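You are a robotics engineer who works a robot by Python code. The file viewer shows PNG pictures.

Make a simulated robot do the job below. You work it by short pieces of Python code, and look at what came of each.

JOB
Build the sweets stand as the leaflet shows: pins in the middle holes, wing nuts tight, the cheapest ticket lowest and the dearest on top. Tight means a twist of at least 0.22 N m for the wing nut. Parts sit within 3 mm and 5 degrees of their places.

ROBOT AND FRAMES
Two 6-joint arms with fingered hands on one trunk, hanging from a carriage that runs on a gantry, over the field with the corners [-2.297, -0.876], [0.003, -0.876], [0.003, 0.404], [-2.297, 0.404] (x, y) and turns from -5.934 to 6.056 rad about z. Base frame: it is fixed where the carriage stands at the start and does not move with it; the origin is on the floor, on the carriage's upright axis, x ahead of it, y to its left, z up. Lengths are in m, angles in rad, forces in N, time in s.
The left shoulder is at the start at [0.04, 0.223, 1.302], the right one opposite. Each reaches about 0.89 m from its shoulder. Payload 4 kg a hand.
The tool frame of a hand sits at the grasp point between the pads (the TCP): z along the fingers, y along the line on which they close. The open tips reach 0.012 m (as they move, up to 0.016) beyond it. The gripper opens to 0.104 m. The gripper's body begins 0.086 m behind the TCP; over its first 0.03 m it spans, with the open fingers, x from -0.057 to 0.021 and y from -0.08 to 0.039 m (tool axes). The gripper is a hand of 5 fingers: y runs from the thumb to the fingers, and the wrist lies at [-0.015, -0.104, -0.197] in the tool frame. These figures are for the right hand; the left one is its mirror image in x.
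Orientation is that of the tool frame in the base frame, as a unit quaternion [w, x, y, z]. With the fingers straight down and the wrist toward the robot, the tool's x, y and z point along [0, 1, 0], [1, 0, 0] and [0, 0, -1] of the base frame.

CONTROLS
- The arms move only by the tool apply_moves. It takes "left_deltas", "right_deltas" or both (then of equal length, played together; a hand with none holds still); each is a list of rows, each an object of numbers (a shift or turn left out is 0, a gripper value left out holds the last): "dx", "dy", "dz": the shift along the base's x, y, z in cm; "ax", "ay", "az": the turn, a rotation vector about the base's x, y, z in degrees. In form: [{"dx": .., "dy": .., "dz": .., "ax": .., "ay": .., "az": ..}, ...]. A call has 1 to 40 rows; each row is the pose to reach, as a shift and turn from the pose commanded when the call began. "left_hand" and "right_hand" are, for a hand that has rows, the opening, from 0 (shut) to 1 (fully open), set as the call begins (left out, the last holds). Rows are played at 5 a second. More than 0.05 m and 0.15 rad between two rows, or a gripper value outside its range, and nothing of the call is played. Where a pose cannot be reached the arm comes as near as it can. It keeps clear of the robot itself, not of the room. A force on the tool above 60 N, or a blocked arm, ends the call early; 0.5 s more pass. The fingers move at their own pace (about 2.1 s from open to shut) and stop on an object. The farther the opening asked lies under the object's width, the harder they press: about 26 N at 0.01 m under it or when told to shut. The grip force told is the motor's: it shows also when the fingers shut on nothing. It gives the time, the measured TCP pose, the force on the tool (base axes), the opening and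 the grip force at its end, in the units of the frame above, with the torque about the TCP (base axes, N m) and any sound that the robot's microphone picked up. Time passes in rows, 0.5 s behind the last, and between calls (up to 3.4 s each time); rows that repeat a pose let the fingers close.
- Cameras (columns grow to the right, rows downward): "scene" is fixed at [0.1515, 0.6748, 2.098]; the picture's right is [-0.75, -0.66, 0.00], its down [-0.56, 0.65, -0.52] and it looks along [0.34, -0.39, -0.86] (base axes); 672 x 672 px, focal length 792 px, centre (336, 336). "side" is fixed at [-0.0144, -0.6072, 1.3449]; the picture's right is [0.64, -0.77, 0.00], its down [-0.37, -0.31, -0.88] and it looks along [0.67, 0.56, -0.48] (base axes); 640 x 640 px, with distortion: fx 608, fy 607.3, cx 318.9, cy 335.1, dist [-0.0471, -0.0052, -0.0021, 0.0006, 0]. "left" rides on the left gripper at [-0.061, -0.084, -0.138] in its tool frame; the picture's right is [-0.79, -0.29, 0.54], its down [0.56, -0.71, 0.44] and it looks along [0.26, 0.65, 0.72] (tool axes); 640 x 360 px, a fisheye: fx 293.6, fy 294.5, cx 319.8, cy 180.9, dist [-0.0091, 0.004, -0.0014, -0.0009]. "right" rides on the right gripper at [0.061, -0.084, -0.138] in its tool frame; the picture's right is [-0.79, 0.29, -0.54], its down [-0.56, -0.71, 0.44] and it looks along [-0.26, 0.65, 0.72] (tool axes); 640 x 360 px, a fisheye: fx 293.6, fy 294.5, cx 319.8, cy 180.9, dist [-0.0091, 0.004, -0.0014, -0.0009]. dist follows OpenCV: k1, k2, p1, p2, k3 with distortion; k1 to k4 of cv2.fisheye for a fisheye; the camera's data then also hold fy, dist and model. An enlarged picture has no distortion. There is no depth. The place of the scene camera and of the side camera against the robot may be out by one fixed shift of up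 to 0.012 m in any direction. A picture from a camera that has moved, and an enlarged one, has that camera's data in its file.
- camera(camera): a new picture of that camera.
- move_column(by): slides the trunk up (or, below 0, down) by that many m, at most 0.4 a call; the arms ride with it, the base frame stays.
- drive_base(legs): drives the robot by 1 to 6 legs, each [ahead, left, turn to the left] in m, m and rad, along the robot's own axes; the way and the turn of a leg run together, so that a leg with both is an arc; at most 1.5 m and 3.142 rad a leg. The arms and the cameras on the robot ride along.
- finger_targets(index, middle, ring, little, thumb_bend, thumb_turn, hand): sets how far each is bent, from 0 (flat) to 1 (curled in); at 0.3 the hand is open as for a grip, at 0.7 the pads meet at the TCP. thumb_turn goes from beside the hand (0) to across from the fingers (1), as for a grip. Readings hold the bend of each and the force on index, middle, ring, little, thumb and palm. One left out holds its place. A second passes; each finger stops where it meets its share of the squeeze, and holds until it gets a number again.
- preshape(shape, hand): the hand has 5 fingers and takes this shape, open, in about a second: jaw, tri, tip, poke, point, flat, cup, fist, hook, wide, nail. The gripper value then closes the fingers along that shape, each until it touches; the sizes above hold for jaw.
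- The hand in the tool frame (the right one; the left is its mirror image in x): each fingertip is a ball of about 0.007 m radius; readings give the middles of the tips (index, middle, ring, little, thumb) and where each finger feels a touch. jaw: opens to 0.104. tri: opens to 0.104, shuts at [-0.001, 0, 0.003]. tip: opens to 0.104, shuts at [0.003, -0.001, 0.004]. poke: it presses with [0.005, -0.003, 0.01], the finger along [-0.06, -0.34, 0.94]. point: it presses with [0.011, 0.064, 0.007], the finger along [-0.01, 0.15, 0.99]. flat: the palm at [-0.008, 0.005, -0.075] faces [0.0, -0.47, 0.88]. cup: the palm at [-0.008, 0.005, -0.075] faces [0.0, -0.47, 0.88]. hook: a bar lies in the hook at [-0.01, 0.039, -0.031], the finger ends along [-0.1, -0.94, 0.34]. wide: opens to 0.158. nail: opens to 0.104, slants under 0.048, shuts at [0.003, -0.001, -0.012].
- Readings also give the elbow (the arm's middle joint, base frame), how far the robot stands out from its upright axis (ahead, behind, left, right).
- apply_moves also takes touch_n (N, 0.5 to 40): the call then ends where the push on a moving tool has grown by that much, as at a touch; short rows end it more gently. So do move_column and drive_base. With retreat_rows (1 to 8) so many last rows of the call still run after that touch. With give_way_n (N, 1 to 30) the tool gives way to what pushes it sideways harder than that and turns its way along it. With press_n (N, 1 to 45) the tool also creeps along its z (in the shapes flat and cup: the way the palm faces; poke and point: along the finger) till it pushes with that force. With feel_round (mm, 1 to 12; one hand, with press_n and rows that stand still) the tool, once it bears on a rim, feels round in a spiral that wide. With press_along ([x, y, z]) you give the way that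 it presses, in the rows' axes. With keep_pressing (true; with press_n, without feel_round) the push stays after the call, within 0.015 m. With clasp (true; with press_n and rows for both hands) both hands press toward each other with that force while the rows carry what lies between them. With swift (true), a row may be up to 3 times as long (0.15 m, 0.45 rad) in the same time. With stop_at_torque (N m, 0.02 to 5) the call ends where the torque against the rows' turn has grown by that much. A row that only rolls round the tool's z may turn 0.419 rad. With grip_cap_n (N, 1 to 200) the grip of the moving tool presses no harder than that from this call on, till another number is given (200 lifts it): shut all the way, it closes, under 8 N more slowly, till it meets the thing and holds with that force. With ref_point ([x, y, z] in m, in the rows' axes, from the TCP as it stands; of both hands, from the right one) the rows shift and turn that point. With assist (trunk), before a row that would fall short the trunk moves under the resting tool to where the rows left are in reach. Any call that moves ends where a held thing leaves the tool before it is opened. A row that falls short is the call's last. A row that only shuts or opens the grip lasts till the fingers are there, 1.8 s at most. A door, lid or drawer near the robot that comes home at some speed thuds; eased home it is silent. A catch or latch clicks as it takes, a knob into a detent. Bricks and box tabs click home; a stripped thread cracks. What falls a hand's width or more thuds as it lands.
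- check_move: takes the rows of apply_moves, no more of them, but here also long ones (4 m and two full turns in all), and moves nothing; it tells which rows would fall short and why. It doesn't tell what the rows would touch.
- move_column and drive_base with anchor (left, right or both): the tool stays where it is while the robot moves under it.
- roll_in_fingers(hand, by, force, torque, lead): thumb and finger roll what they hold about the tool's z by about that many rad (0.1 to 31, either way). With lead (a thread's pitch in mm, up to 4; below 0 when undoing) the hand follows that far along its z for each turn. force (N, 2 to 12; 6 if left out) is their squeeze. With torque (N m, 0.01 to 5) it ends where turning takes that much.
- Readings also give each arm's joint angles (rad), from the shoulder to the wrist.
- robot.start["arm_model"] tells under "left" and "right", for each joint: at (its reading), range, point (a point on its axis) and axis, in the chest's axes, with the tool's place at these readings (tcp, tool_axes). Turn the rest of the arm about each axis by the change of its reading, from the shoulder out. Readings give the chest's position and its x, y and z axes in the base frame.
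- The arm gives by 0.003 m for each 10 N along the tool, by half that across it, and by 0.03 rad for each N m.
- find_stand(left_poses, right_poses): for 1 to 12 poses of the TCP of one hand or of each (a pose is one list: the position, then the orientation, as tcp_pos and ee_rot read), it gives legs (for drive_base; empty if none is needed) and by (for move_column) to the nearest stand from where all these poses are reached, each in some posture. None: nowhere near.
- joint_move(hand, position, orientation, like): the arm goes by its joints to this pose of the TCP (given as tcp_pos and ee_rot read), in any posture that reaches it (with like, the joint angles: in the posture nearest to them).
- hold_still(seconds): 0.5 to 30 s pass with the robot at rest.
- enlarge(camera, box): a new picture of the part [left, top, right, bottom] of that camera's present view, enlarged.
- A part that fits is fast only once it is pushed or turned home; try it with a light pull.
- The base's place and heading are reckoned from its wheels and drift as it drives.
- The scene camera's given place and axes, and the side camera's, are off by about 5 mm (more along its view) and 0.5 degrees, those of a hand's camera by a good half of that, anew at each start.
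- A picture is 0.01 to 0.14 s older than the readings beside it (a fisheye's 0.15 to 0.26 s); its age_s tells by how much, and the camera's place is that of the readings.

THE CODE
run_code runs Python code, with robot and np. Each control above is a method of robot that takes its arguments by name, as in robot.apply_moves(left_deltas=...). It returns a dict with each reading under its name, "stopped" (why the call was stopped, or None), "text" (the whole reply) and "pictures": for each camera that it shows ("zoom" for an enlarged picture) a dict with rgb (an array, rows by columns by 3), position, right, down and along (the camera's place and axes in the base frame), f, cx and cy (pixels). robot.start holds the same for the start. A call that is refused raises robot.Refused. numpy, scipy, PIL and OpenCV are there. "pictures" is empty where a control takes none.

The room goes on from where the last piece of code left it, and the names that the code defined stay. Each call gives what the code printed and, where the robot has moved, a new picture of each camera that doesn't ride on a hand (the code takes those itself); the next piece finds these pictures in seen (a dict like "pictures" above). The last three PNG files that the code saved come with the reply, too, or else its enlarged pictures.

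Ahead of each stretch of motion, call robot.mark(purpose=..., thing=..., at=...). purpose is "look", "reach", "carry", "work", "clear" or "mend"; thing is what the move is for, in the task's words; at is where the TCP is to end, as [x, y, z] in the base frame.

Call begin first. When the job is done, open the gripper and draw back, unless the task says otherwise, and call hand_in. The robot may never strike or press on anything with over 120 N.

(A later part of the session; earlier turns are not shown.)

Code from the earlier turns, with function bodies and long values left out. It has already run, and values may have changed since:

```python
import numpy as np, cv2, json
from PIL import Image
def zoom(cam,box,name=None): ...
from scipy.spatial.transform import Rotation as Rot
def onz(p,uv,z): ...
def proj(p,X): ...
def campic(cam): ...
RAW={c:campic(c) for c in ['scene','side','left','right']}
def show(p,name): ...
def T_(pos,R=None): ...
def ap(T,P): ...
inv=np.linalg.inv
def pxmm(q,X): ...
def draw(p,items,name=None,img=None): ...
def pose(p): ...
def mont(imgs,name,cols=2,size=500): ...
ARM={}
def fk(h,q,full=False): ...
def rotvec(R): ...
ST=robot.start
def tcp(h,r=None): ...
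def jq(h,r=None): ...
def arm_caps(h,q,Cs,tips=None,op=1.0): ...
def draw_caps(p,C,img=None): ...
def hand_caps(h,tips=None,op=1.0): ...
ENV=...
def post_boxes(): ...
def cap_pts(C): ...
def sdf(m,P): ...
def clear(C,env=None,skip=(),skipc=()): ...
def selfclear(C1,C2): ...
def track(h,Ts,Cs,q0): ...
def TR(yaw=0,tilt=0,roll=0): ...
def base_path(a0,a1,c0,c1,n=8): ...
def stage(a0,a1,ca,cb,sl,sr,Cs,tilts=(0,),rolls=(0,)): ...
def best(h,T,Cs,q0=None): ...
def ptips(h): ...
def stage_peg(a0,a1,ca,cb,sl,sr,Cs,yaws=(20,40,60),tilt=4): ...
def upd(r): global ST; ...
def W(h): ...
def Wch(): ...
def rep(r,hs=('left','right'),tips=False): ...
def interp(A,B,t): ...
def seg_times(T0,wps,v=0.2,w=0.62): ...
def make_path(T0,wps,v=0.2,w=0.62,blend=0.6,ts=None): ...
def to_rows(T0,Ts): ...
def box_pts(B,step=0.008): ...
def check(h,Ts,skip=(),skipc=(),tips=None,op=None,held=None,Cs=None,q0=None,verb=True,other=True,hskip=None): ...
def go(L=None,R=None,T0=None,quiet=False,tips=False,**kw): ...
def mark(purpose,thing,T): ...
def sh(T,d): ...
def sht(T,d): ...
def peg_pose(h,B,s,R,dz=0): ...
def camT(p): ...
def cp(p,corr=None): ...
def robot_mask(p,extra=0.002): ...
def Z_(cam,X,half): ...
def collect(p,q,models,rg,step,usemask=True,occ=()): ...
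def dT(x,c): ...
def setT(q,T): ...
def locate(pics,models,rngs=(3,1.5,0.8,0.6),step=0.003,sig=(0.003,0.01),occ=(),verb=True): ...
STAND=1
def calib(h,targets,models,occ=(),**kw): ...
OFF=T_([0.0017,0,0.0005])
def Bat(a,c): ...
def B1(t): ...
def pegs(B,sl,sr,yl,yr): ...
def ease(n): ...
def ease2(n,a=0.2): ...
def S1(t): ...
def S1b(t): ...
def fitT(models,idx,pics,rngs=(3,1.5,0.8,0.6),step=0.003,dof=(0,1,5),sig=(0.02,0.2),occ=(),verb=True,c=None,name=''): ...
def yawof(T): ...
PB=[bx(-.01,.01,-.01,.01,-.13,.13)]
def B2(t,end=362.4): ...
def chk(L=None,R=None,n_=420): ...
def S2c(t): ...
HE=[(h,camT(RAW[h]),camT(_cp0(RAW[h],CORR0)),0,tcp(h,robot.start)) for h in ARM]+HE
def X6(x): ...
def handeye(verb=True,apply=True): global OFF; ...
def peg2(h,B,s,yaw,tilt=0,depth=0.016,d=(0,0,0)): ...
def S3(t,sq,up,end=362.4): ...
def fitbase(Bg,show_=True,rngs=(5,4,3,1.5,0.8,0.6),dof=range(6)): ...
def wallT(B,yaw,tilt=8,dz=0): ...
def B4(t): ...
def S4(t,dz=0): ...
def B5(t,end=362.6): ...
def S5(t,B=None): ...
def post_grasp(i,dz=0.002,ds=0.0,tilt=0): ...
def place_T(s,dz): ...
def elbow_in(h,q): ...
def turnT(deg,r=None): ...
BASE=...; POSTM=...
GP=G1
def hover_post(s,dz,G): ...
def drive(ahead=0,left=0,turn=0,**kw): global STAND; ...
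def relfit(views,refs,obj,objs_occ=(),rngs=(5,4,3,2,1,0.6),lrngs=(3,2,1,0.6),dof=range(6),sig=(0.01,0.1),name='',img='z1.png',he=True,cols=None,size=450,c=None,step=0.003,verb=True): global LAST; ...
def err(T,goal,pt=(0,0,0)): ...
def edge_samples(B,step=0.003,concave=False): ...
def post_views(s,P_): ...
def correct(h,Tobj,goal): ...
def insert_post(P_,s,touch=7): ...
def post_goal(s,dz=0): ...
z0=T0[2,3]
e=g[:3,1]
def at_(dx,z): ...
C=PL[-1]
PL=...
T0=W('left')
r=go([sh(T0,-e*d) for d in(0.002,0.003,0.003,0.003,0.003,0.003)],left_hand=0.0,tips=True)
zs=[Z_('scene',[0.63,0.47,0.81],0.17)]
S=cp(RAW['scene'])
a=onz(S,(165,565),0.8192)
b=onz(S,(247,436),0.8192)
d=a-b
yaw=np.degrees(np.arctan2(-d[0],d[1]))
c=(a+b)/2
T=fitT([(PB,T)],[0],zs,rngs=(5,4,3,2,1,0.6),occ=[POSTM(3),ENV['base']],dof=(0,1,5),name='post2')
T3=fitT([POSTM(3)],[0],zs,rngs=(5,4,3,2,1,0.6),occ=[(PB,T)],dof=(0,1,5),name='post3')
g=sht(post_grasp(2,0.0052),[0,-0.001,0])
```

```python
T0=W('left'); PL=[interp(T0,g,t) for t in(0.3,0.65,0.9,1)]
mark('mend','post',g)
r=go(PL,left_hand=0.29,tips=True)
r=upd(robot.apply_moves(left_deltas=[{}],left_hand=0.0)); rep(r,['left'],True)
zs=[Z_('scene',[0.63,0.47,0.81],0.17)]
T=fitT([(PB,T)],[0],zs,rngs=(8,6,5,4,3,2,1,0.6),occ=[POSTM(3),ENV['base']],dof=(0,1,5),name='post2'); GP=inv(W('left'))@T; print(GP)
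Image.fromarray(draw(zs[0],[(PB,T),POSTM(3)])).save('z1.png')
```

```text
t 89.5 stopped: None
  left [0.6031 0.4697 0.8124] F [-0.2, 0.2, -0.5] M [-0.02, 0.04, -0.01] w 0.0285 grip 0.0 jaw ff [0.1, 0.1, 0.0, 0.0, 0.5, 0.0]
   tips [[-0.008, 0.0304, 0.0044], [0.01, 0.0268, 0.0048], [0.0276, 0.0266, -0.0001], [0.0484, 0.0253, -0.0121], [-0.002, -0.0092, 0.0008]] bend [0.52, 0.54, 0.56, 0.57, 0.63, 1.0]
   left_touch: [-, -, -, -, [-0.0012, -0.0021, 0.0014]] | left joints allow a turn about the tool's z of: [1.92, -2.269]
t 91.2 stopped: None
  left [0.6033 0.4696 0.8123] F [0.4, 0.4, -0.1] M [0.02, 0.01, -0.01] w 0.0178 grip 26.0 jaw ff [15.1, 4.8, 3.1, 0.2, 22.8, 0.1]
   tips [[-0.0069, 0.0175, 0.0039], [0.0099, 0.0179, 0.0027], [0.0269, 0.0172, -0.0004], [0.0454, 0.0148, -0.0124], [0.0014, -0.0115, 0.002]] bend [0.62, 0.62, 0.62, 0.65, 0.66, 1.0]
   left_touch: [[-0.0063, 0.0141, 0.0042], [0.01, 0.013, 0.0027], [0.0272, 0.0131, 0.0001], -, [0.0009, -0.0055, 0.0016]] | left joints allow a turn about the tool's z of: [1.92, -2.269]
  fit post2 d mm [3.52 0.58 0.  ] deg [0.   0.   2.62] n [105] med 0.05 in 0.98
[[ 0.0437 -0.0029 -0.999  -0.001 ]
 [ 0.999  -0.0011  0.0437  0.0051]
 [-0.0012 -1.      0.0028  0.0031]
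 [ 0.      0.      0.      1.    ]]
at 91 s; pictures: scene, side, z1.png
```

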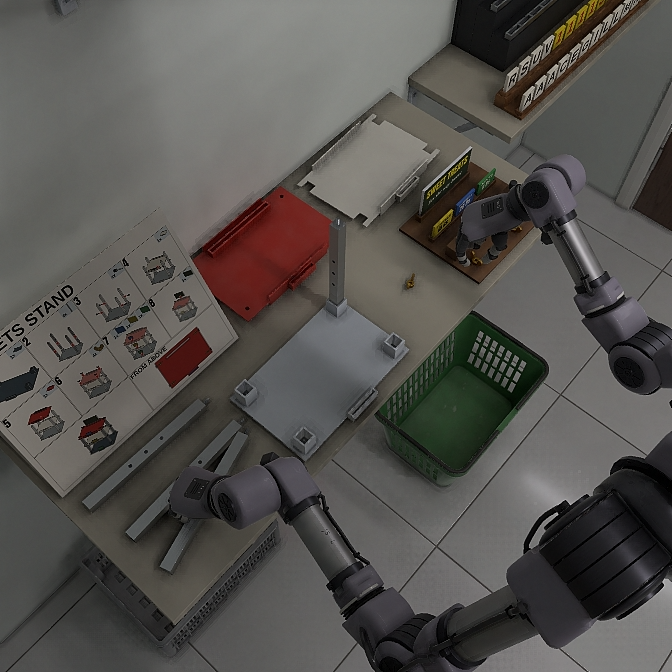

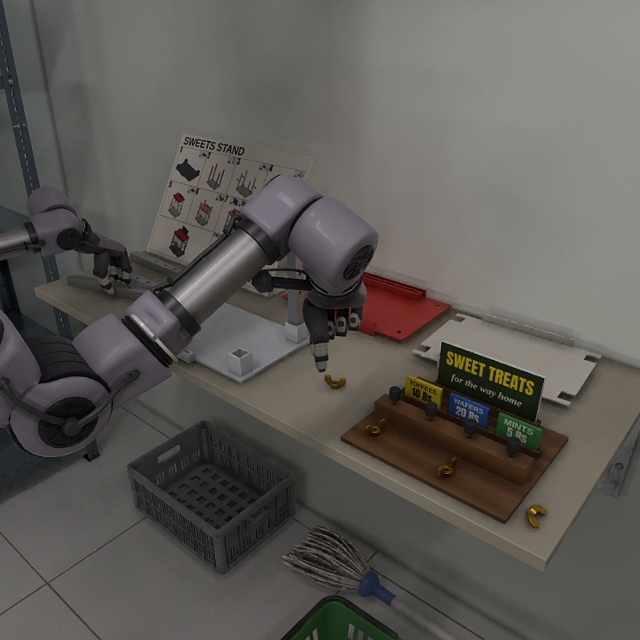

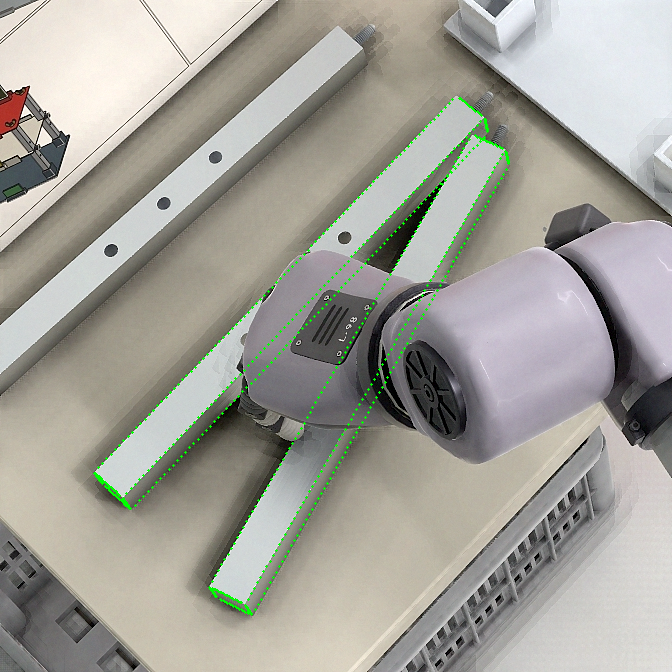

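```python
def carry_post(s,G,via=None):
    hov=hover_post(s,0.050,G); T0=W('left')
    mid=interp(T0,hov,0.3); mid[:3,3]=T0[:3,3]+[-0.01,-0.03,0.13]
    hi=sh(hov,[0,0.02,0.02])
    PL=make_path(T0,[(sh(T0,[0,0,0.04]),0.1),mid]+(via or [])+[hi,(hov,0.1)]); q=check('left',PL[2:],held=(post_boxes(),G))
    return PL,hov
def align_post(s,P0,dz=0.038):
    P_=relfit(post_views(s,P0),[ENV['base']],(PB,P0),name='post',img=None,step=0.002,rngs=(7,6,5,4,3,2,1,0.6),verb=False); E=err(P_,post_goal(s),(0,0,-0.13))
    return P_
ENV.pop('post2'); s=(-1,-1)
PL,hov=carry_post(s,GP)
if chk(PL):
    mark('carry','post',hov); r=go(PL)
    P_=align_post(s,W('left')@GP); mont([draw(z,[ENV['base'],(PB,P_)]) for z in LAST],'z1.png',4,450)
```

```text
left 18 rows; margin 0.33 maxdq 0.17 clear (0.0286, 'post3', 't0', 0) self (0.1491, 't4', 'f0', 17) held (0.0142, 'post3', 0) q [ 0.03 -0.07  1.85  1.18 -0.73  0.4 ]
  check_move: every row is in reach
t 95.5 stopped: None
  left [0.5519 0.0392 0.988 ] F [0.7, -0.6, -1.7] M [-0.04, 0.01, -0.01] w 0.0168 grip 25.8 jaw ff [14.3, 4.1, 3.1, 0.0, 21.7, 0.1]
   left_touch: [[-0.0074, 0.0144, 0.0043], [0.0101, 0.0127, 0.0019], [0.0263, 0.0122, -0.0002], -, [0.0002, -0.0071, 0.002]] | left joints allow a turn about the tool's z of: [2.967, -2.618]
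  fit post d mm [-1.55  0.1   2.  ] deg [ 0.85  0.76 -1.94] n [13, 148, 23, 31, 45, 0, 84] med 0.06 in 0.94
  off at point (mm, goal axes) [-3.55  2.74 53.8 ] rot deg [ 0.73  0.59 -1.9 ]
at 96 s; pictures: scene, side, z1.png
```

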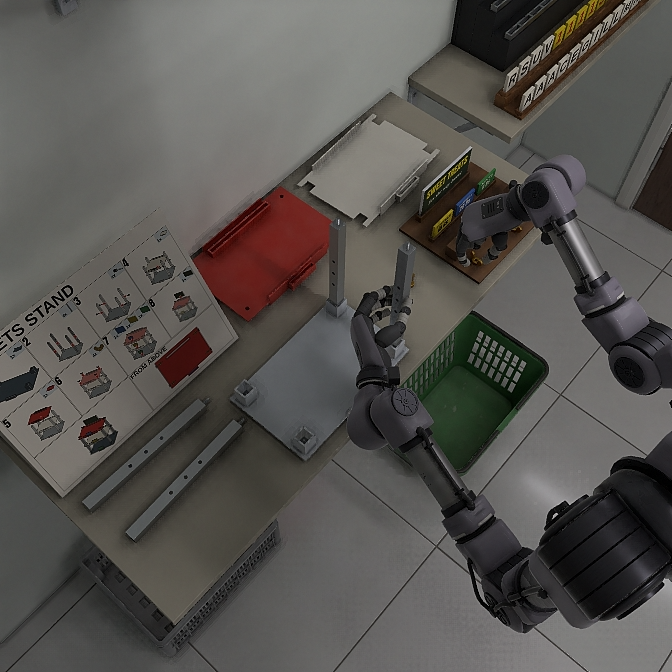

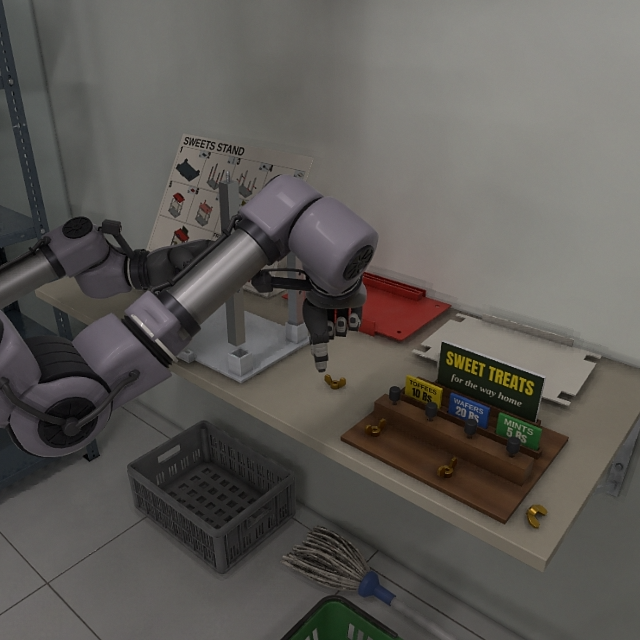

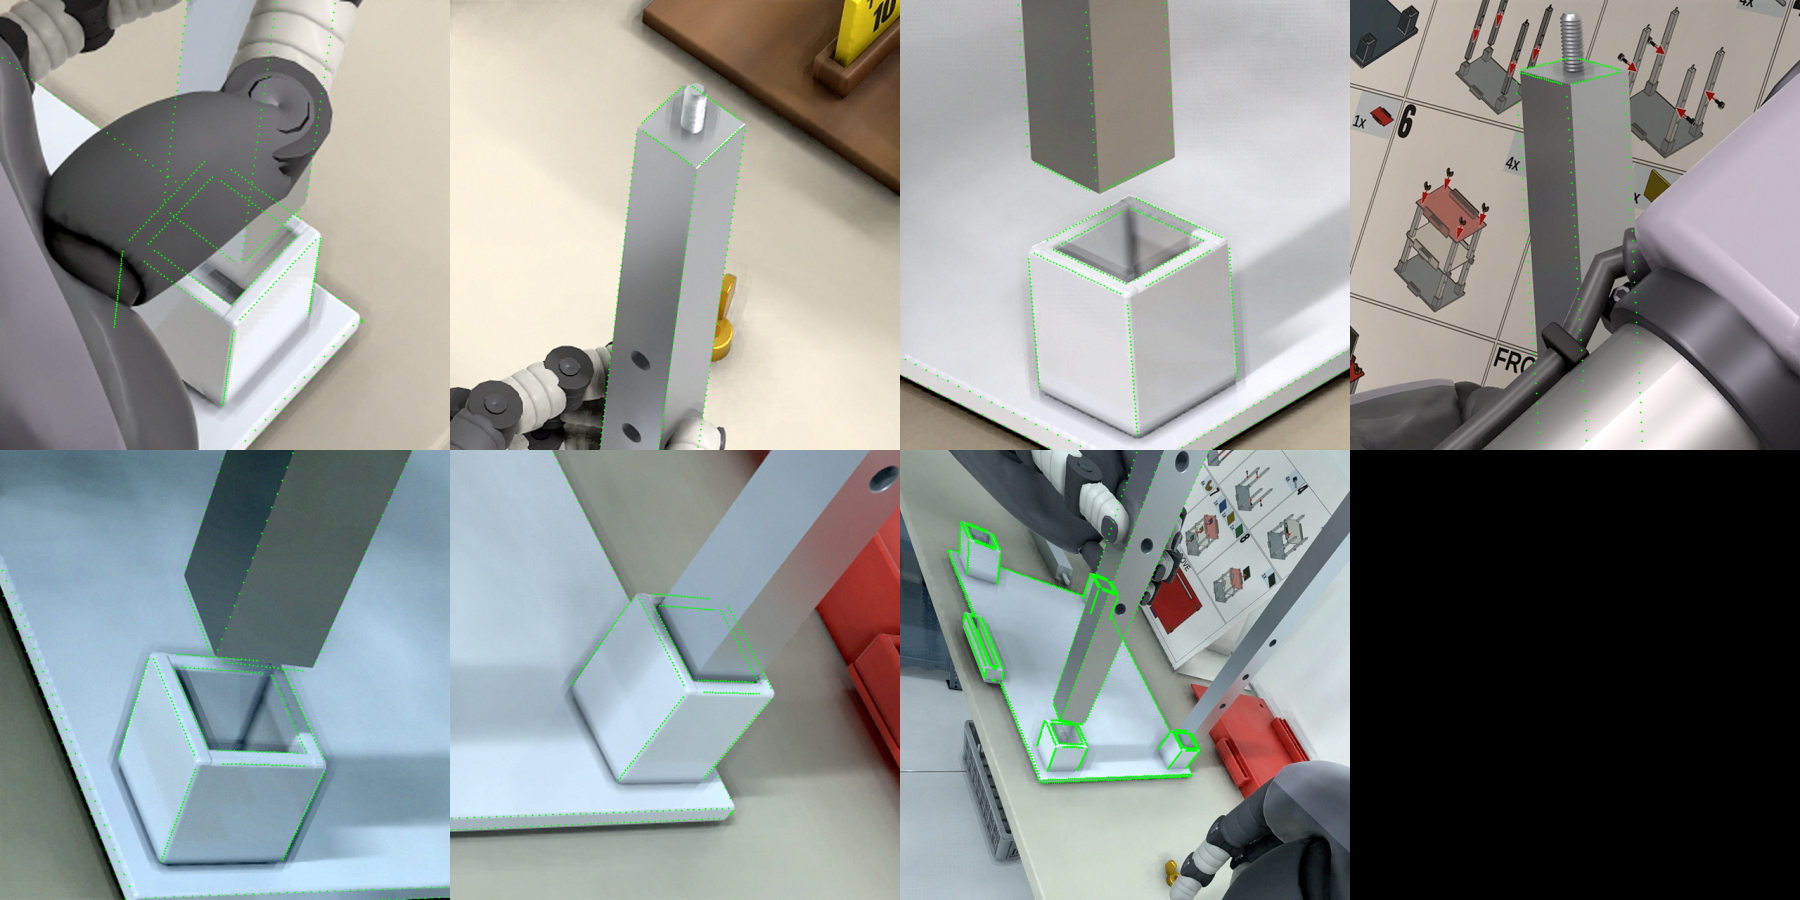

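```python
SYS=inv(post_goal(s,0.05))@P_
def finish_post(s,P_):
    tgt=correct('left',P_,post_goal(s,0.0365)); r=go(make_path(W('left'),[(tgt,0.04)],blend=0.4),quiet=True)
    P2=relfit(post_views(s,post_goal(s,0.0365)),[ENV['base']],(PB,post_goal(s,0.0365)),rngs=(3,2,1.5,1,0.6),name='post',img=None,step=0.002,verb=False,he=False); E=err(P2,post_goal(s),(0,0,-0.13))
    if np.abs(ap(E,[0,0,-0.13])[:2]).max()<0.002 and np.abs(np.degrees(rotvec(E[:3,:3]))).max()<1.2: return insert_post(P2,s)
    print('  not inserted'); return P2
r=finish_post(s,P_)
P_=relfit(post_views(s,post_goal(s)),[ENV['base']],(PB,post_goal(s),lambda P:P[:,2]>-0.09),rngs=(2,1.5,1,0.6),name='post',img=None,step=0.002,verb=False,he=False); E=err(P_,post_goal(s),(0,0,-0.13))
Image.fromarray(draw(LAST[4],[ENV['base'],(PB,P_)])).save('z1.png')
```

```text
fit post d mm [ 0.9  -0.79 -2.56] deg [-0.21 -0.37  0.23] n [3, 126, 44, 27, 67, 0, 91] med 0.09 in 0.91
  off at point (mm, goal axes) [ 1.73 -1.28 33.94] rot deg [-0.21 -0.37  0.23]
t 99.8 stopped: stopped in row 10 (left hand): the force on the tool changed by as much as was asked; the commanded pose now lies on the row's line, as far along as the tool got
  left [0.5537 0.0383 0.9344] F [1.0, -0.3, 0.4] M [-0.03, -0.03, -0.02] w 0.0173 grip 25.7 jaw ff [14.5, 3.8, 3.2, 0.1, 21.5, 0.1]
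   left_touch: [[-0.0069, 0.0127, 0.0043], [0.0099, 0.0118, 0.0022], [0.0269, 0.0111, -0.0001], -, [-0.0004, -0.0072, 0.002]] | left joints allow a turn about the tool's z of: [1.396, -3.142] | stopped in row 10 (left hand): the force on the tool changed by as much as was asked; the commanded pose now lies on the row's line, as far along as the tool got
  sank mm 35.1 of 33.9
  fit post d mm [-0.75  0.36 -0.43] deg [-0.14 -0.22  1.03] n [10, 144, 52, 4, 43, 0, 71] med 0.03 in 0.99
  off at point (mm, goal axes) [-0.26  0.05 -0.43] rot deg [-0.14 -0.21  1.03]
at 100 s; pictures: scene, side, z1.png
```

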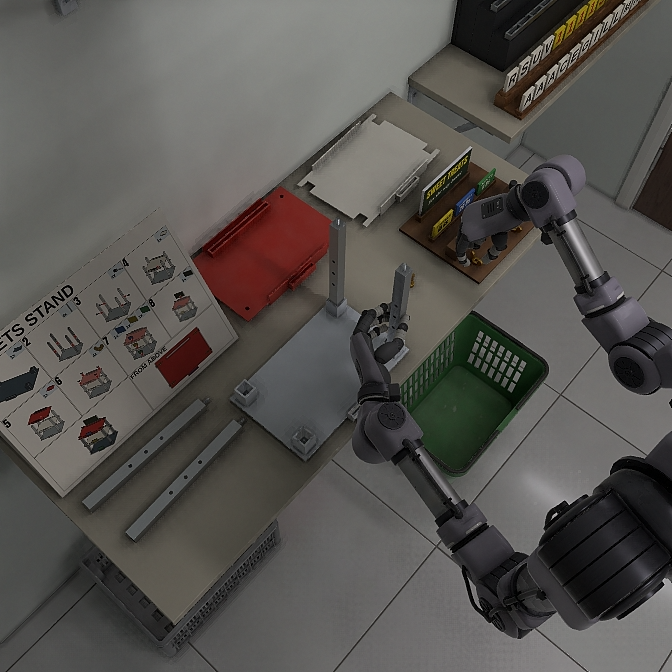

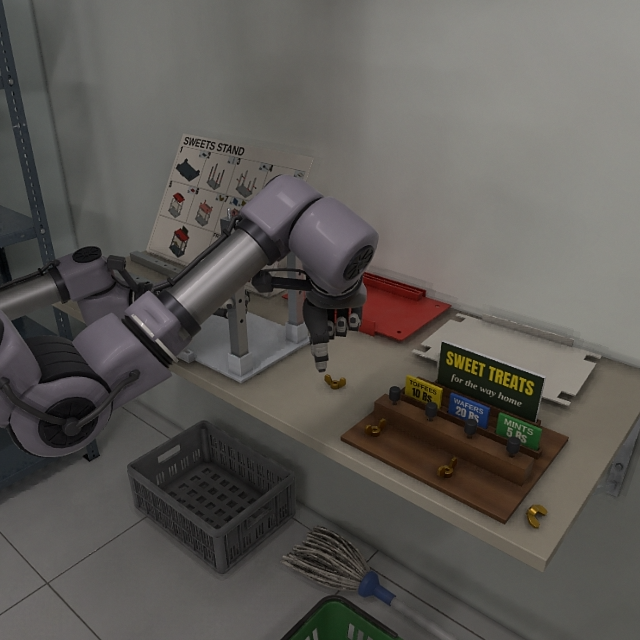

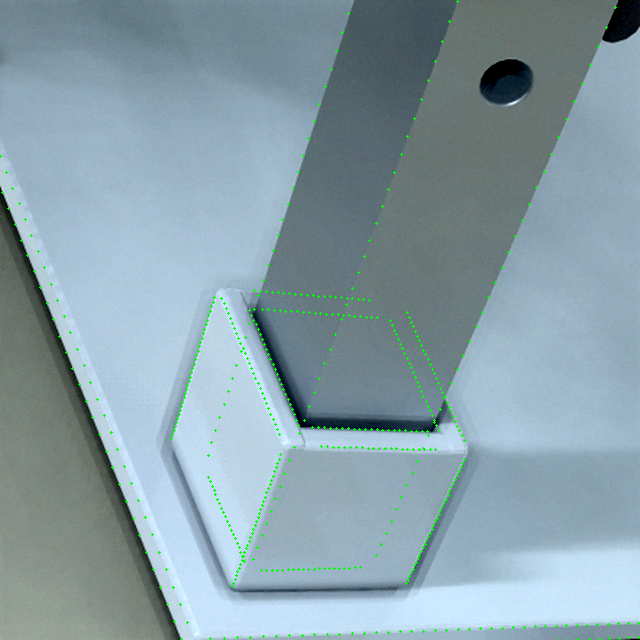

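```python
ENV['P--']=(post_boxes(),post_goal((-1,-1)))
def fetch_post(i,back=0.07,op=0.42,via=None):
    z=Z_('scene',[0.68,0.47,0.81],0.17); T=fitT([POSTM(i)],[0],[z],rngs=(3,2,1,0.6),name='post%d'%i); ENV['post%d'%i]=(post_boxes(),T)
    g=sh(post_grasp(i,0.004),[0.0005,0.001,0]); T0=W('left'); B_=sh(T0,[0,back,0.008]); M=interp(B_,sh(g,[0,0,0.06]),0.55); M[2,3]=0.955
    PL=make_path(T0,[(sh(T0,[0,0.002,0]),0.01),(B_,0.14)]+(via or [M])+[sh(g,[0,0,0.06]),(g,0.07)]); check('left',PL[3:-3],op=op)
    return PL,g
def grip_post(i,PL,g,op=0.42):
    mark('reach','post',g); r=go(PL,left_hand=op,tips=True)
    print(ap(inv(ENV['post%d'%i][1]),ap(W('left'),ST['left_fingertips'])))
    if r['stopped'] is None and abs(r['left_force'][2])<3:
        r=upd(robot.apply_moves(left_deltas=[{}],left_hand=0.0)); rep(r,['left'],True)
        z=Z_('scene',[0.68,0.47,0.81],0.17); T=fitT([POSTM(i)],[0],[z],rngs=(6,5,4,3,2,1,0.6),name='post'); G=inv(W('left'))@T; print(G)
        Image.fromarray(draw(z,[(PB,T)])).save('z1.png'); return G
PL,g=fetch_post(3)
if chk(PL): GP=grip_post(3,PL,g)
```

```text
fit post3 d mm [ 0.09 -0.06  0.  ] deg [0.   0.   0.11] n [276] med 0.04 in 0.99
  left 18 rows; margin 0.48 maxdq 0.13 clear (0.0148, 'post3', 't0', 17) self (0.1892, 't4', 'f0', 0) held (9,) q [ 0.26  0.49  1.4   0.33 -1.05  0.24]
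  check_move: every row is in reach
t 106.0 stopped: None
  left [0.6613 0.469  0.8133] F [0.3, -0.1, -0.5] M [0.01, -0.03, 0.02] w 0.044 grip 0.0 jaw ff [0.0, 0.0, 0.0, 0.1, 0.0, 0.0]
   tips [[-0.0085, 0.0287, 0.0043], [0.01, 0.0294, 0.0032], [0.0279, 0.0288, 0.0001], [0.0491, 0.0306, -0.0122], [0.0001, -0.0305, 0.0034]] bend [0.53, 0.53, 0.53, 0.53, 0.52, 1.0]
   left joints allow a turn about the tool's z of: [1.222, -1.745]
[[ 0.0292 -0.0002  0.0062]
 [ 0.0299  0.0009 -0.0123]
 [ 0.0292  0.0039 -0.0302]
 [ 0.0309  0.0162 -0.0515]
 [-0.03    0.0006 -0.0022]]
t 107.9 stopped: None
  left [0.661  0.4689 0.8134] F [-1.1, -0.5, 1.0] M [0.02, -0.04, -0.05] w 0.013 grip 26.2 jaw ff [13.5, 6.4, 3.9, 0.3, 24.3, 0.0]
   tips [[-0.0074, 0.0125, 0.0034], [0.0097, 0.0132, 0.0046], [0.0281, 0.0127, 0.0009], [0.0451, 0.0086, -0.0116], [0.0005, -0.0156, 0.0028]] bend [0.66, 0.66, 0.66, 0.69, 0.62, 1.0]
   left_touch: [[-0.0071, 0.0089, 0.004], [0.0101, 0.0082, 0.0025], [0.0267, 0.0083, -0.0004], [0.045, 0.0079, -0.0057], [-0.0003, -0.012, 0.0021]] | left joints allow a turn about the tool's z of: [1.222, -1.745]
  fit post d mm [-1.19 -0.    0.  ] deg [0.   0.   1.26] n [105] med 0.06 in 0.99
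[[ 0.0188 -0.003  -0.9998 -0.0021]
 [ 0.9998  0.0019  0.0188 -0.0014]
 [ 0.0019 -1.      0.003   0.0042]
 [ 0.      0.      0.      1.    ]]
at 108 s; pictures: scene, side, z1.png
```

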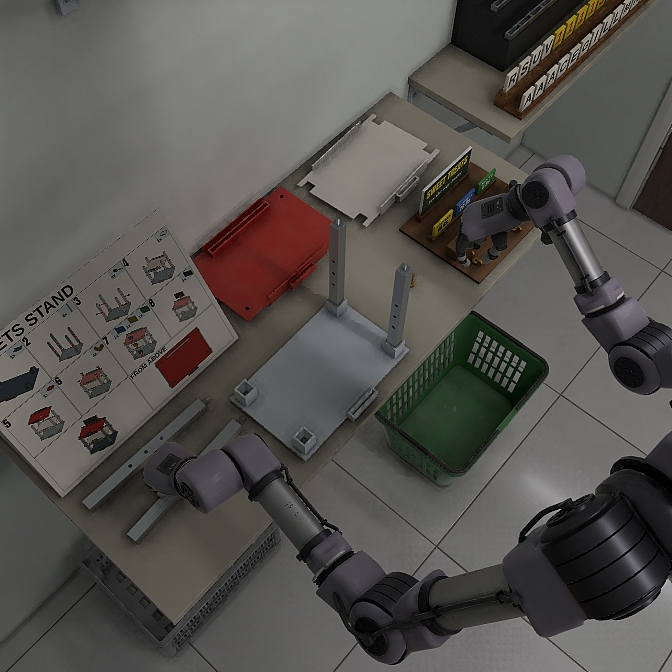

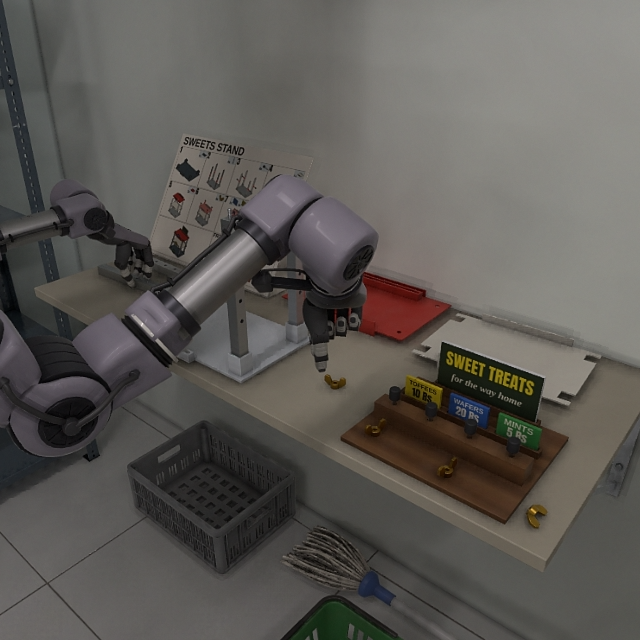

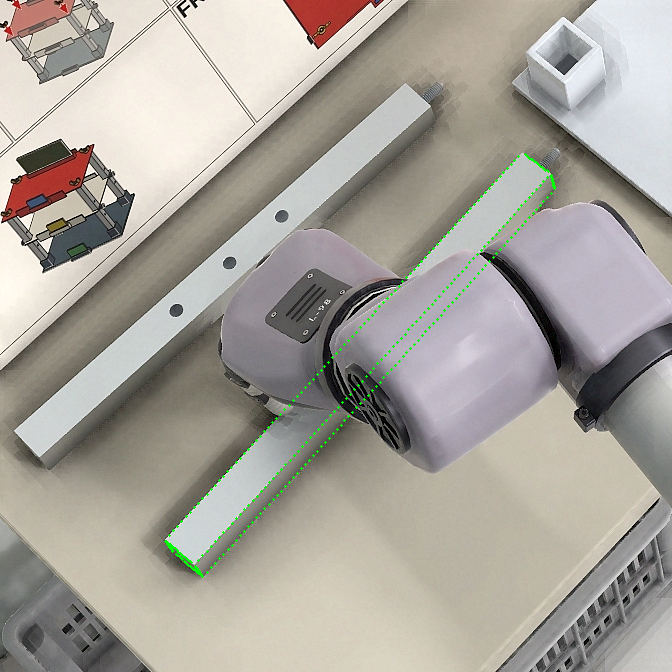

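```python
def placed(): return [(PB,ENV[k][1]) for k in ENV if k[0]=='P']
def carry_post(s,G):
    Gc=G@T_([0,0,0],Rot.from_rotvec(np.radians([0.6,0.6,-1.6])).as_matrix()); hov=sh(hover_post(s,0.046,Gc),[0.001,-0.0005,0]); T0=W('left')
    mid=interp(T0,hov,0.3); mid[:3,3]=T0[:3,3]+[-0.01,-0.02,0.13]
    hi=sh(hov,[0,0.015,0.025])
    PL=make_path(T0,[(sh(T0,[0,0,0.04]),0.1),mid,hi,(hov,0.06)],blend=0.7); PL+=[PL[-1]]; q=check('left',PL[2:],held=(post_boxes(),G))
    return PL,hov,Gc
def align_post(s,P0):
    P_=relfit(post_views(s,P0),[ENV['base']],(PB,P0),objs_occ=placed(),name='post',img=None,step=0.002,rngs=(7,6,5,4,3,2,1,0.6),verb=False); E=err(P_,post_goal(s),(0,0,-0.13))
    mont([draw(z,[ENV['base'],(PB,P_)]) for z in LAST],'z1.png',4,450); return P_
def post_views(s,P_):
    X=post_goal(s)[:3,3]*[1,1,0]+[0,0,0.845]; top=ap(P_,[0,0,0.09]); o=ap(BASE,[-0.07,-0.125,0.02])
    return {'scene':[(X,0.045),(top,0.06)],'side':[(X,0.045),(top,0.06)],'right':[(X,0.045),(o,0.05),(ap(P_,[0,0,-0.02]),0.1)]}
ENV.pop('post3'); s=(1,1)
PL,hov,Gc=carry_post(s,GP)
if chk(PL):
    mark('carry','post',hov); r=go(PL)
    P_=align_post(s,W('left')@Gc)
```

```text
left 20 rows; margin 0.73 maxdq 0.17 clear (0.0285, 'table', 't1', 0) self (0.3327, 'upper', 'upper', 0) held (0.0129, 'base', 18) q [ 0.39  0.58  1.13  2.13 -0.87 -0.02]
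  check_move: every row is in reach
t 112.4 stopped: None
  left [0.6972 0.2884 0.982 ] F [0.7, 0.0, -0.9] M [-0.01, -0.02, 0.0] w 0.0123 grip 26.2 jaw ff [14.2, 6.5, 3.9, 0.6, 24.8, 0.1]
   left_touch: [[-0.0074, 0.0088, 0.0041], [0.0105, 0.008, 0.0045], [0.0276, 0.0072, 0.0], [0.0452, 0.0067, -0.006], [-0.0003, -0.0124, 0.0022]] | left joints allow a turn about the tool's z of: [0.524, -1.745]
Traceback (most recent call last):
  File "code65", line 6, in relfit
    ps=[Z_(cam,X,h) for X,h in tg]
        ~~^^^^^^^^^
  File "code29", line 24, in Z_
    z=zat(cam,X,half); z['st']=ST; z['OFF']=OFF.copy(); return z
  File "code13", line 9, in zat
    z=zoom(cam,np.round(box)); z['cam']=cam
  File "code2", line 3, in zoom
    r=robot.enlarge(camera=cam, box=[int(b) for b in box]); z=r['pictures']['zoom']
Refused: -12 is not a number from 0 to 360
at 112 s; pictures: scene, side, 623_zoom.png, 625_zoom.png, 627_zoom.png
```

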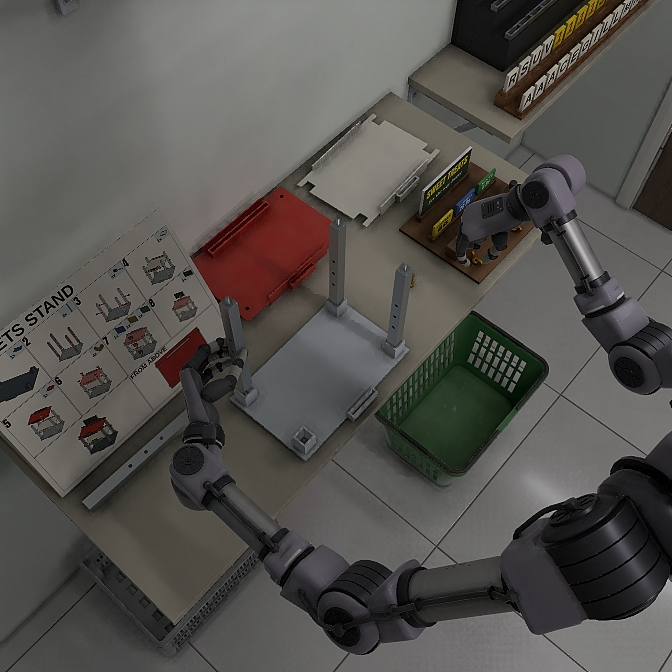

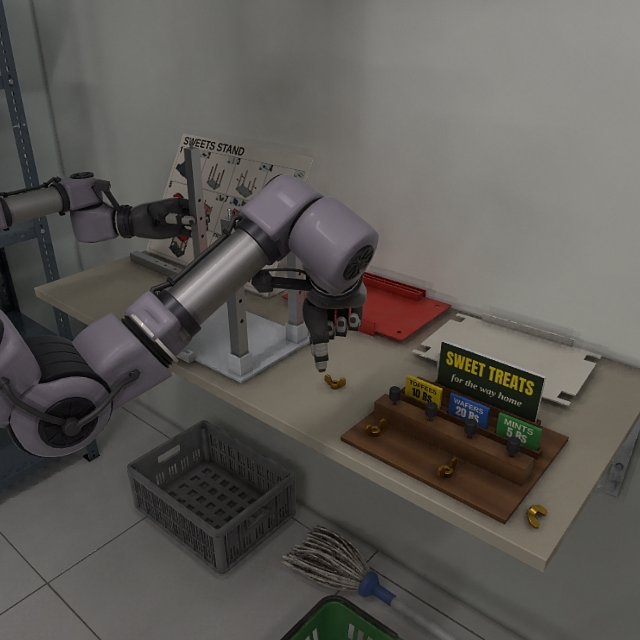

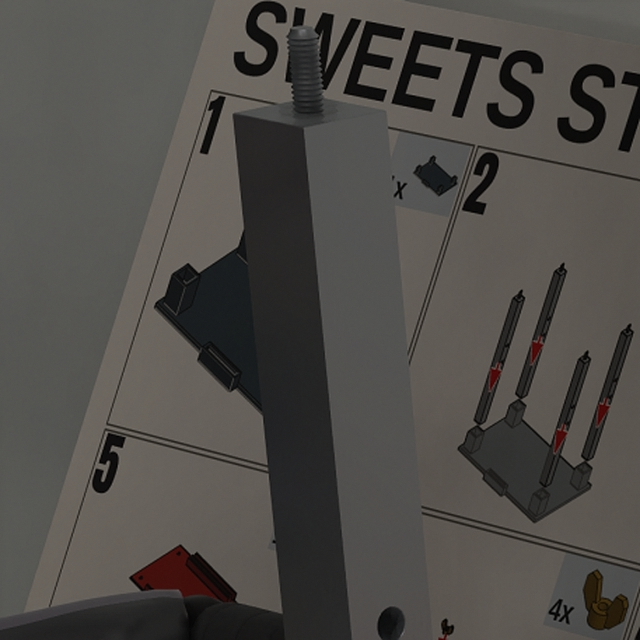

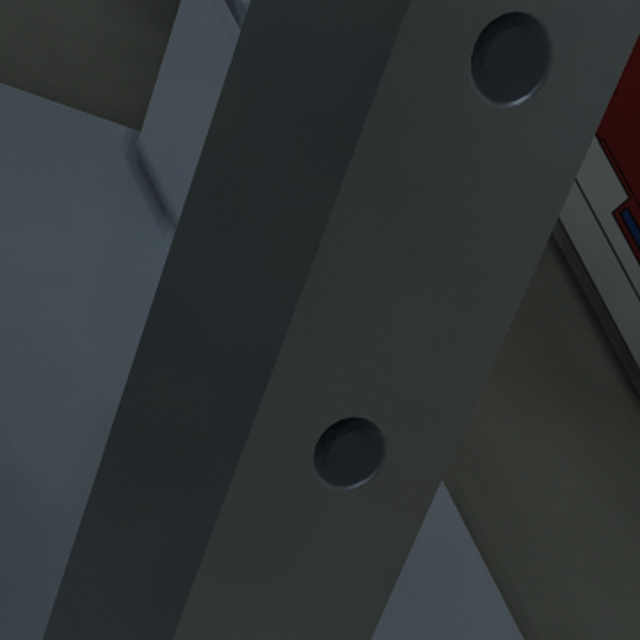

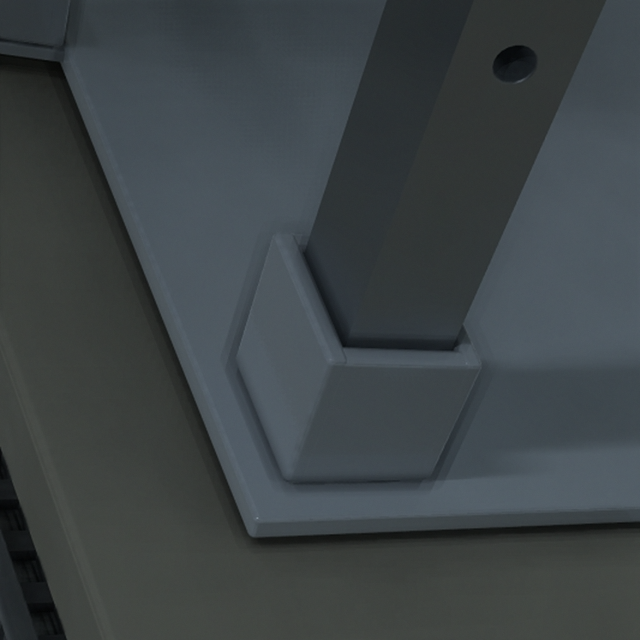

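```python
def zat(cam,X,half,name=None):
    key=(cam,ST.get('t'))
    if key not in _RC: _RC.clear() if len(_RC)>8 else None; _RC[key]=campic(cam)
    raw=dict(_RC[key]); raw['cam']=cam; p=cp(raw); X=np.array(X,float)
    if (X-p['position'])@p['along']<0.01: return None
    pts=X+half*np.array([s*a for a in (p['right'],p['down']) for s in (-1,1)]); uv=proj(p,pts); c0=proj(p,X)[0]
    h=max(np.abs(uv-c0).max(),8); H,Wd=raw['rgb'].shape[:2]
    box=np.round([max(0,c0[0]-h),max(0,c0[1]-h),min(Wd,c0[0]+h),min(H,c0[1]+h)])
    if box[2]-box[0]<12 or box[3]-box[1]<12: return None
    z=zoom(cam,box); z['cam']=cam
    if name: show(z,name)
    return z
_RC={}
def Z_(cam,X,half):
    z=zat(cam,X,half)
    if z is not None: z['st']=ST; z['OFF']=OFF.copy()
    return z
def relfit(views,refs,obj,objs_occ=(),rngs=(5,4,3,2,1,0.6),lrngs=(3,2,1,0.6),dof=range(6),sig=(0.01,0.1),name='',img='z1.png',he=True,cols=None,size=450,c=None,step=0.003,verb=True):
    pics=[]
    for cam,tg in views.items():
        ps=[z for z in (Z_(cam,X,h) for X,h in tg) if z is not None]
        if not ps: continue
        T=locate(ps,refs,rngs=lrngs if cam in ARM else (1.2,0.8,0.6),sig=(0.002,0.004) if cam in ARM else (0.0007,0.0003),occ=[obj]+list(objs_occ),verb=verb,step=step)
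        if cam in ARM and he: HE.append((cam,camT(ps[0]),T,STAND,tcp(cam)))
        pics+=ps
    T=fitT([obj],[0],pics,rngs=rngs,dof=dof,sig=sig,occ=list(refs)+list(objs_occ),name=name,c=c,step=step)
    if img: mont([draw(z,list(refs)+[(obj[0],T)]) for z in pics],img,cols or (len(pics)+1)//2,size)
    global LAST; LAST=pics
    return T
def robot_mask(p,extra=0.001):
    q=cp(p); m=np.zeros(p['rgb'].shape[:2],np.uint8); r=p.get('st',ST); O=p.get('OFF',OFF)
    for h in ARM:
        Cs=O@tcp(h,r)@inv(fk(h,jq(h,r))); P,R,N=cap_pts(arm_caps(h,jq(h,r),Cs,r[h+'_fingertips']))
        k=((P-q['position'])@q['along']>0.02)&~((N=='cam')&(p['cam']==h))&~((p['cam']==h)&np.isin(N,['wrist','wh','fore']))
        if p['cam']==h: R=np.where(N=='palm',R-0.006,R)
        for X,rr,uv in zip(P[k],R[k],proj(q,P[k])):
            if np.abs(uv).max()<20000: cv2.circle(m,(int(uv[0]),int(uv[1])),int(min(3000,(rr+extra)*1000*pxmm(q,X))),255,-1)
    return m
def post_views(s,P_):
    X=post_goal(s)[:3,3]*[1,1,0]+[0,0,0.84]; top=ap(P_,[0,0,0.09])
    return {'scene':[(X,0.045),(top,0.06)],'side':[(X,0.045),(top,0.06),(ap(BASE,[-0.07,-0.125,0.02]),0.05)],'left':[(X,0.04),(top,0.06),(ap(BASE,[-0.07,-0.125,0.02]),0.05),(ap(BASE,[0.07,-0.125,0.02]),0.05),(ap(BASE,[-0.08,0.04,0.0]),0.06)]}
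def align_post(s,P0,rngs=(7,6,5,4,3,2,1,0.6)):
    P_=relfit(post_views(s,P0),[ENV['base']],(PB,P0),objs_occ=placed(),name='post',img=None,step=0.002,rngs=rngs,lrngs=(5,4,3,2,1,0.6),he=False); E=err(P_,post_goal(s),(0,0,-0.13))
    mont([draw(z,[ENV['base'],(PB,P_)]) for z in LAST],'z1.png',5,380); return P_
P_=align_post(s,W('left')@Gc)
```

```text
locate scene d mm [-0.04  0.    0.3 ] deg [-0. -0.  0.] n 137 med 0.06
  locate side d mm [-0.31  0.6   0.02] deg [0. 0. 0.] n 178 med 0.09
  locate left d mm [1.35 0.48 0.23] deg [-0.22  0.13  0.07] n 218 med 0.07
  fit post d mm [ 0.16  0.94 -0.73] deg [0.25 0.26 0.43] n [58, 131, 0, 120, 0, 59, 7, 0] med 0.04 in 0.99
  off at point (mm, goal axes) [ 1.2  -1.37 45.9 ] rot deg [0.21 0.13 0.47]
at 112 s; pictures: z1.png
```

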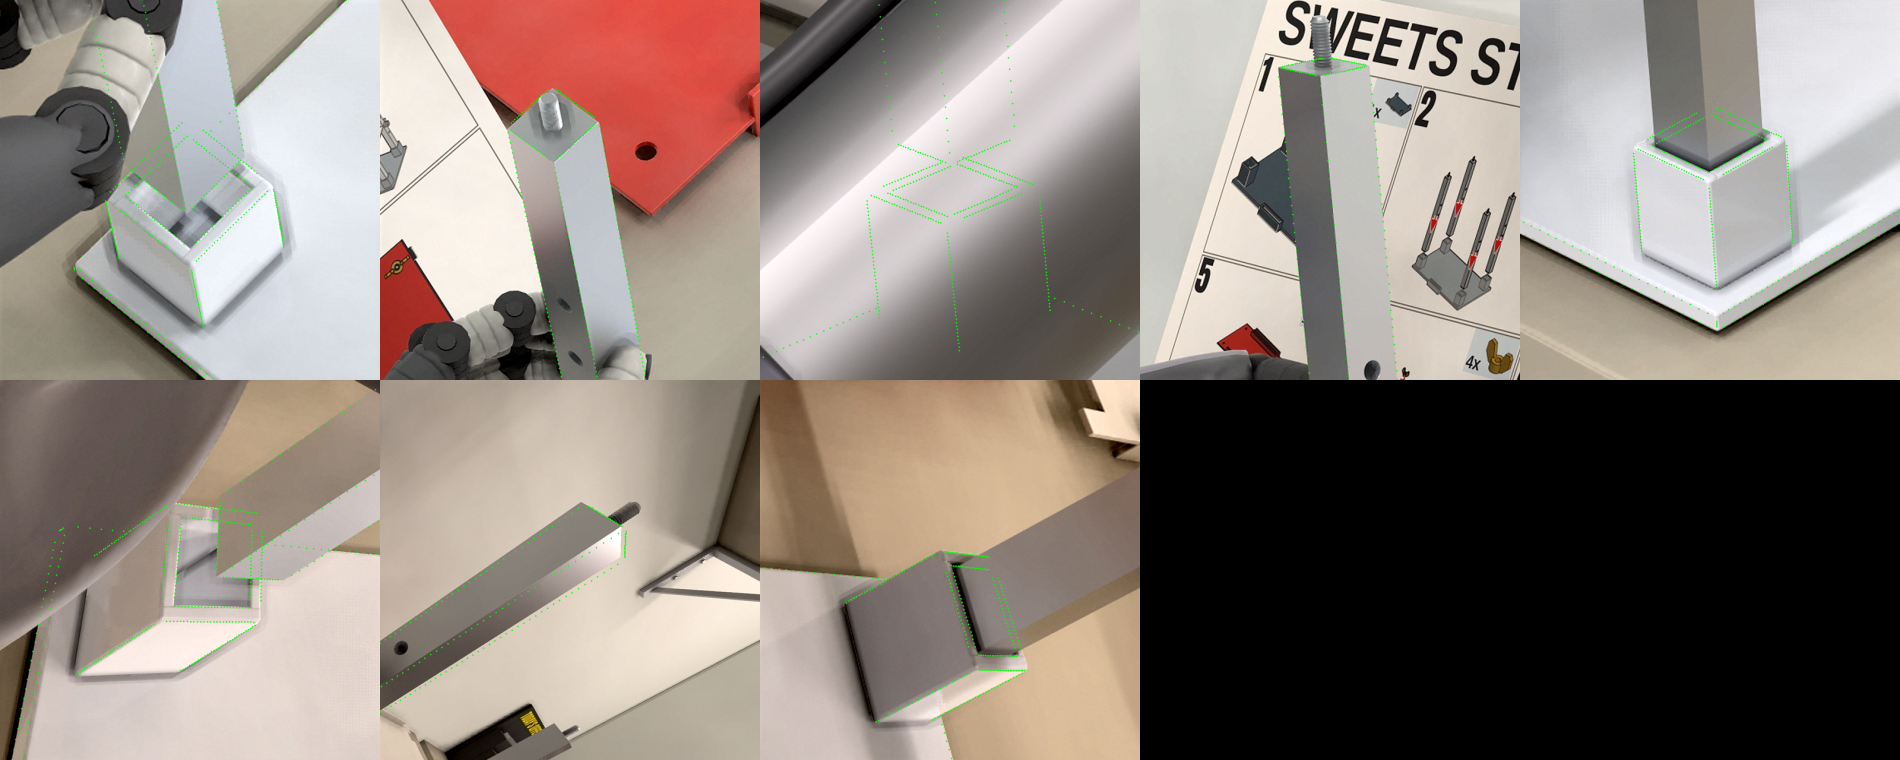

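```python
def insert_post(P_,s,touch=7):
    foot=ap(P_,[0,0,-0.13]); d=ap(post_goal(s),[0,0,-0.13])-foot; T0=W('left'); lean=P_[:3,2]; gap=-d[2]-0.0335
    A=sh(T0,[d[0],d[1],-max(0.0005,gap-0.004)]); B_=sh(T0,[d[0],d[1],-gap-0.003]); C_=sh(T0,[d[0]-lean[0]*0.06,d[1]-lean[1]*0.06,d[2]-0.003])
    PL=([interp(T0,A,0.6)] if gap>0.006 else [])+[A,interp(A,B_,.35),interp(A,B_,.7),B_]+[interp(B_,C_,t) for t in np.arange(1,7)/6]
    mark('carry','post',C_); r=go(PL,touch_n=touch); print('  sank mm %.1f of %.1f'%((T0[2,3]-W('left')[2,3])*1000,-d[2]*1000)); return r
r=insert_post(P_,s)
P_=align_post(s,W('left')@Gc,rngs=(4,3,2,1,0.6))
```

```text
t 115.2 stopped: None
  left [0.6974 0.2914 0.9348] F [0.3, -0.3, 6.4] M [-0.02, -0.05, -0.01] w 0.0123 grip 26.3 jaw ff [14.5, 6.1, 2.8, 0.2, 23.9, 0.1]
   left_touch: [[-0.0064, 0.0088, 0.0032], [0.0099, 0.0077, 0.0034], [0.0272, 0.0069, 0.0003], -, [-0.0015, -0.0115, 0.0028]] | left joints allow a turn about the tool's z of: [0.175, -1.571]
  sank mm 47.2 of 45.9
  locate scene d mm [ 0.06 -0.12  0.18] deg [-0. -0. -0.] n 84 med 0.03
  locate side d mm [-0.38  0.51  0.09] deg [ 0. -0.  0.] n 187 med 0.09
  locate left d mm [-0.06 -0.07  1.14] deg [0.01 0.14 0.13] n 229 med 0.07
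  fit post d mm [-0.17 -0.03  0.81] deg [-0.13  0.96  0.44] n [41, 137, 0, 122, 0, 34, 78, 0] med 0.07 in 0.90
  off at point (mm, goal axes) [-0.06 -0.11  0.25] rot deg [-0.15  0.61  0.49]
at 115 s; pictures: scene, side, z1.png
```

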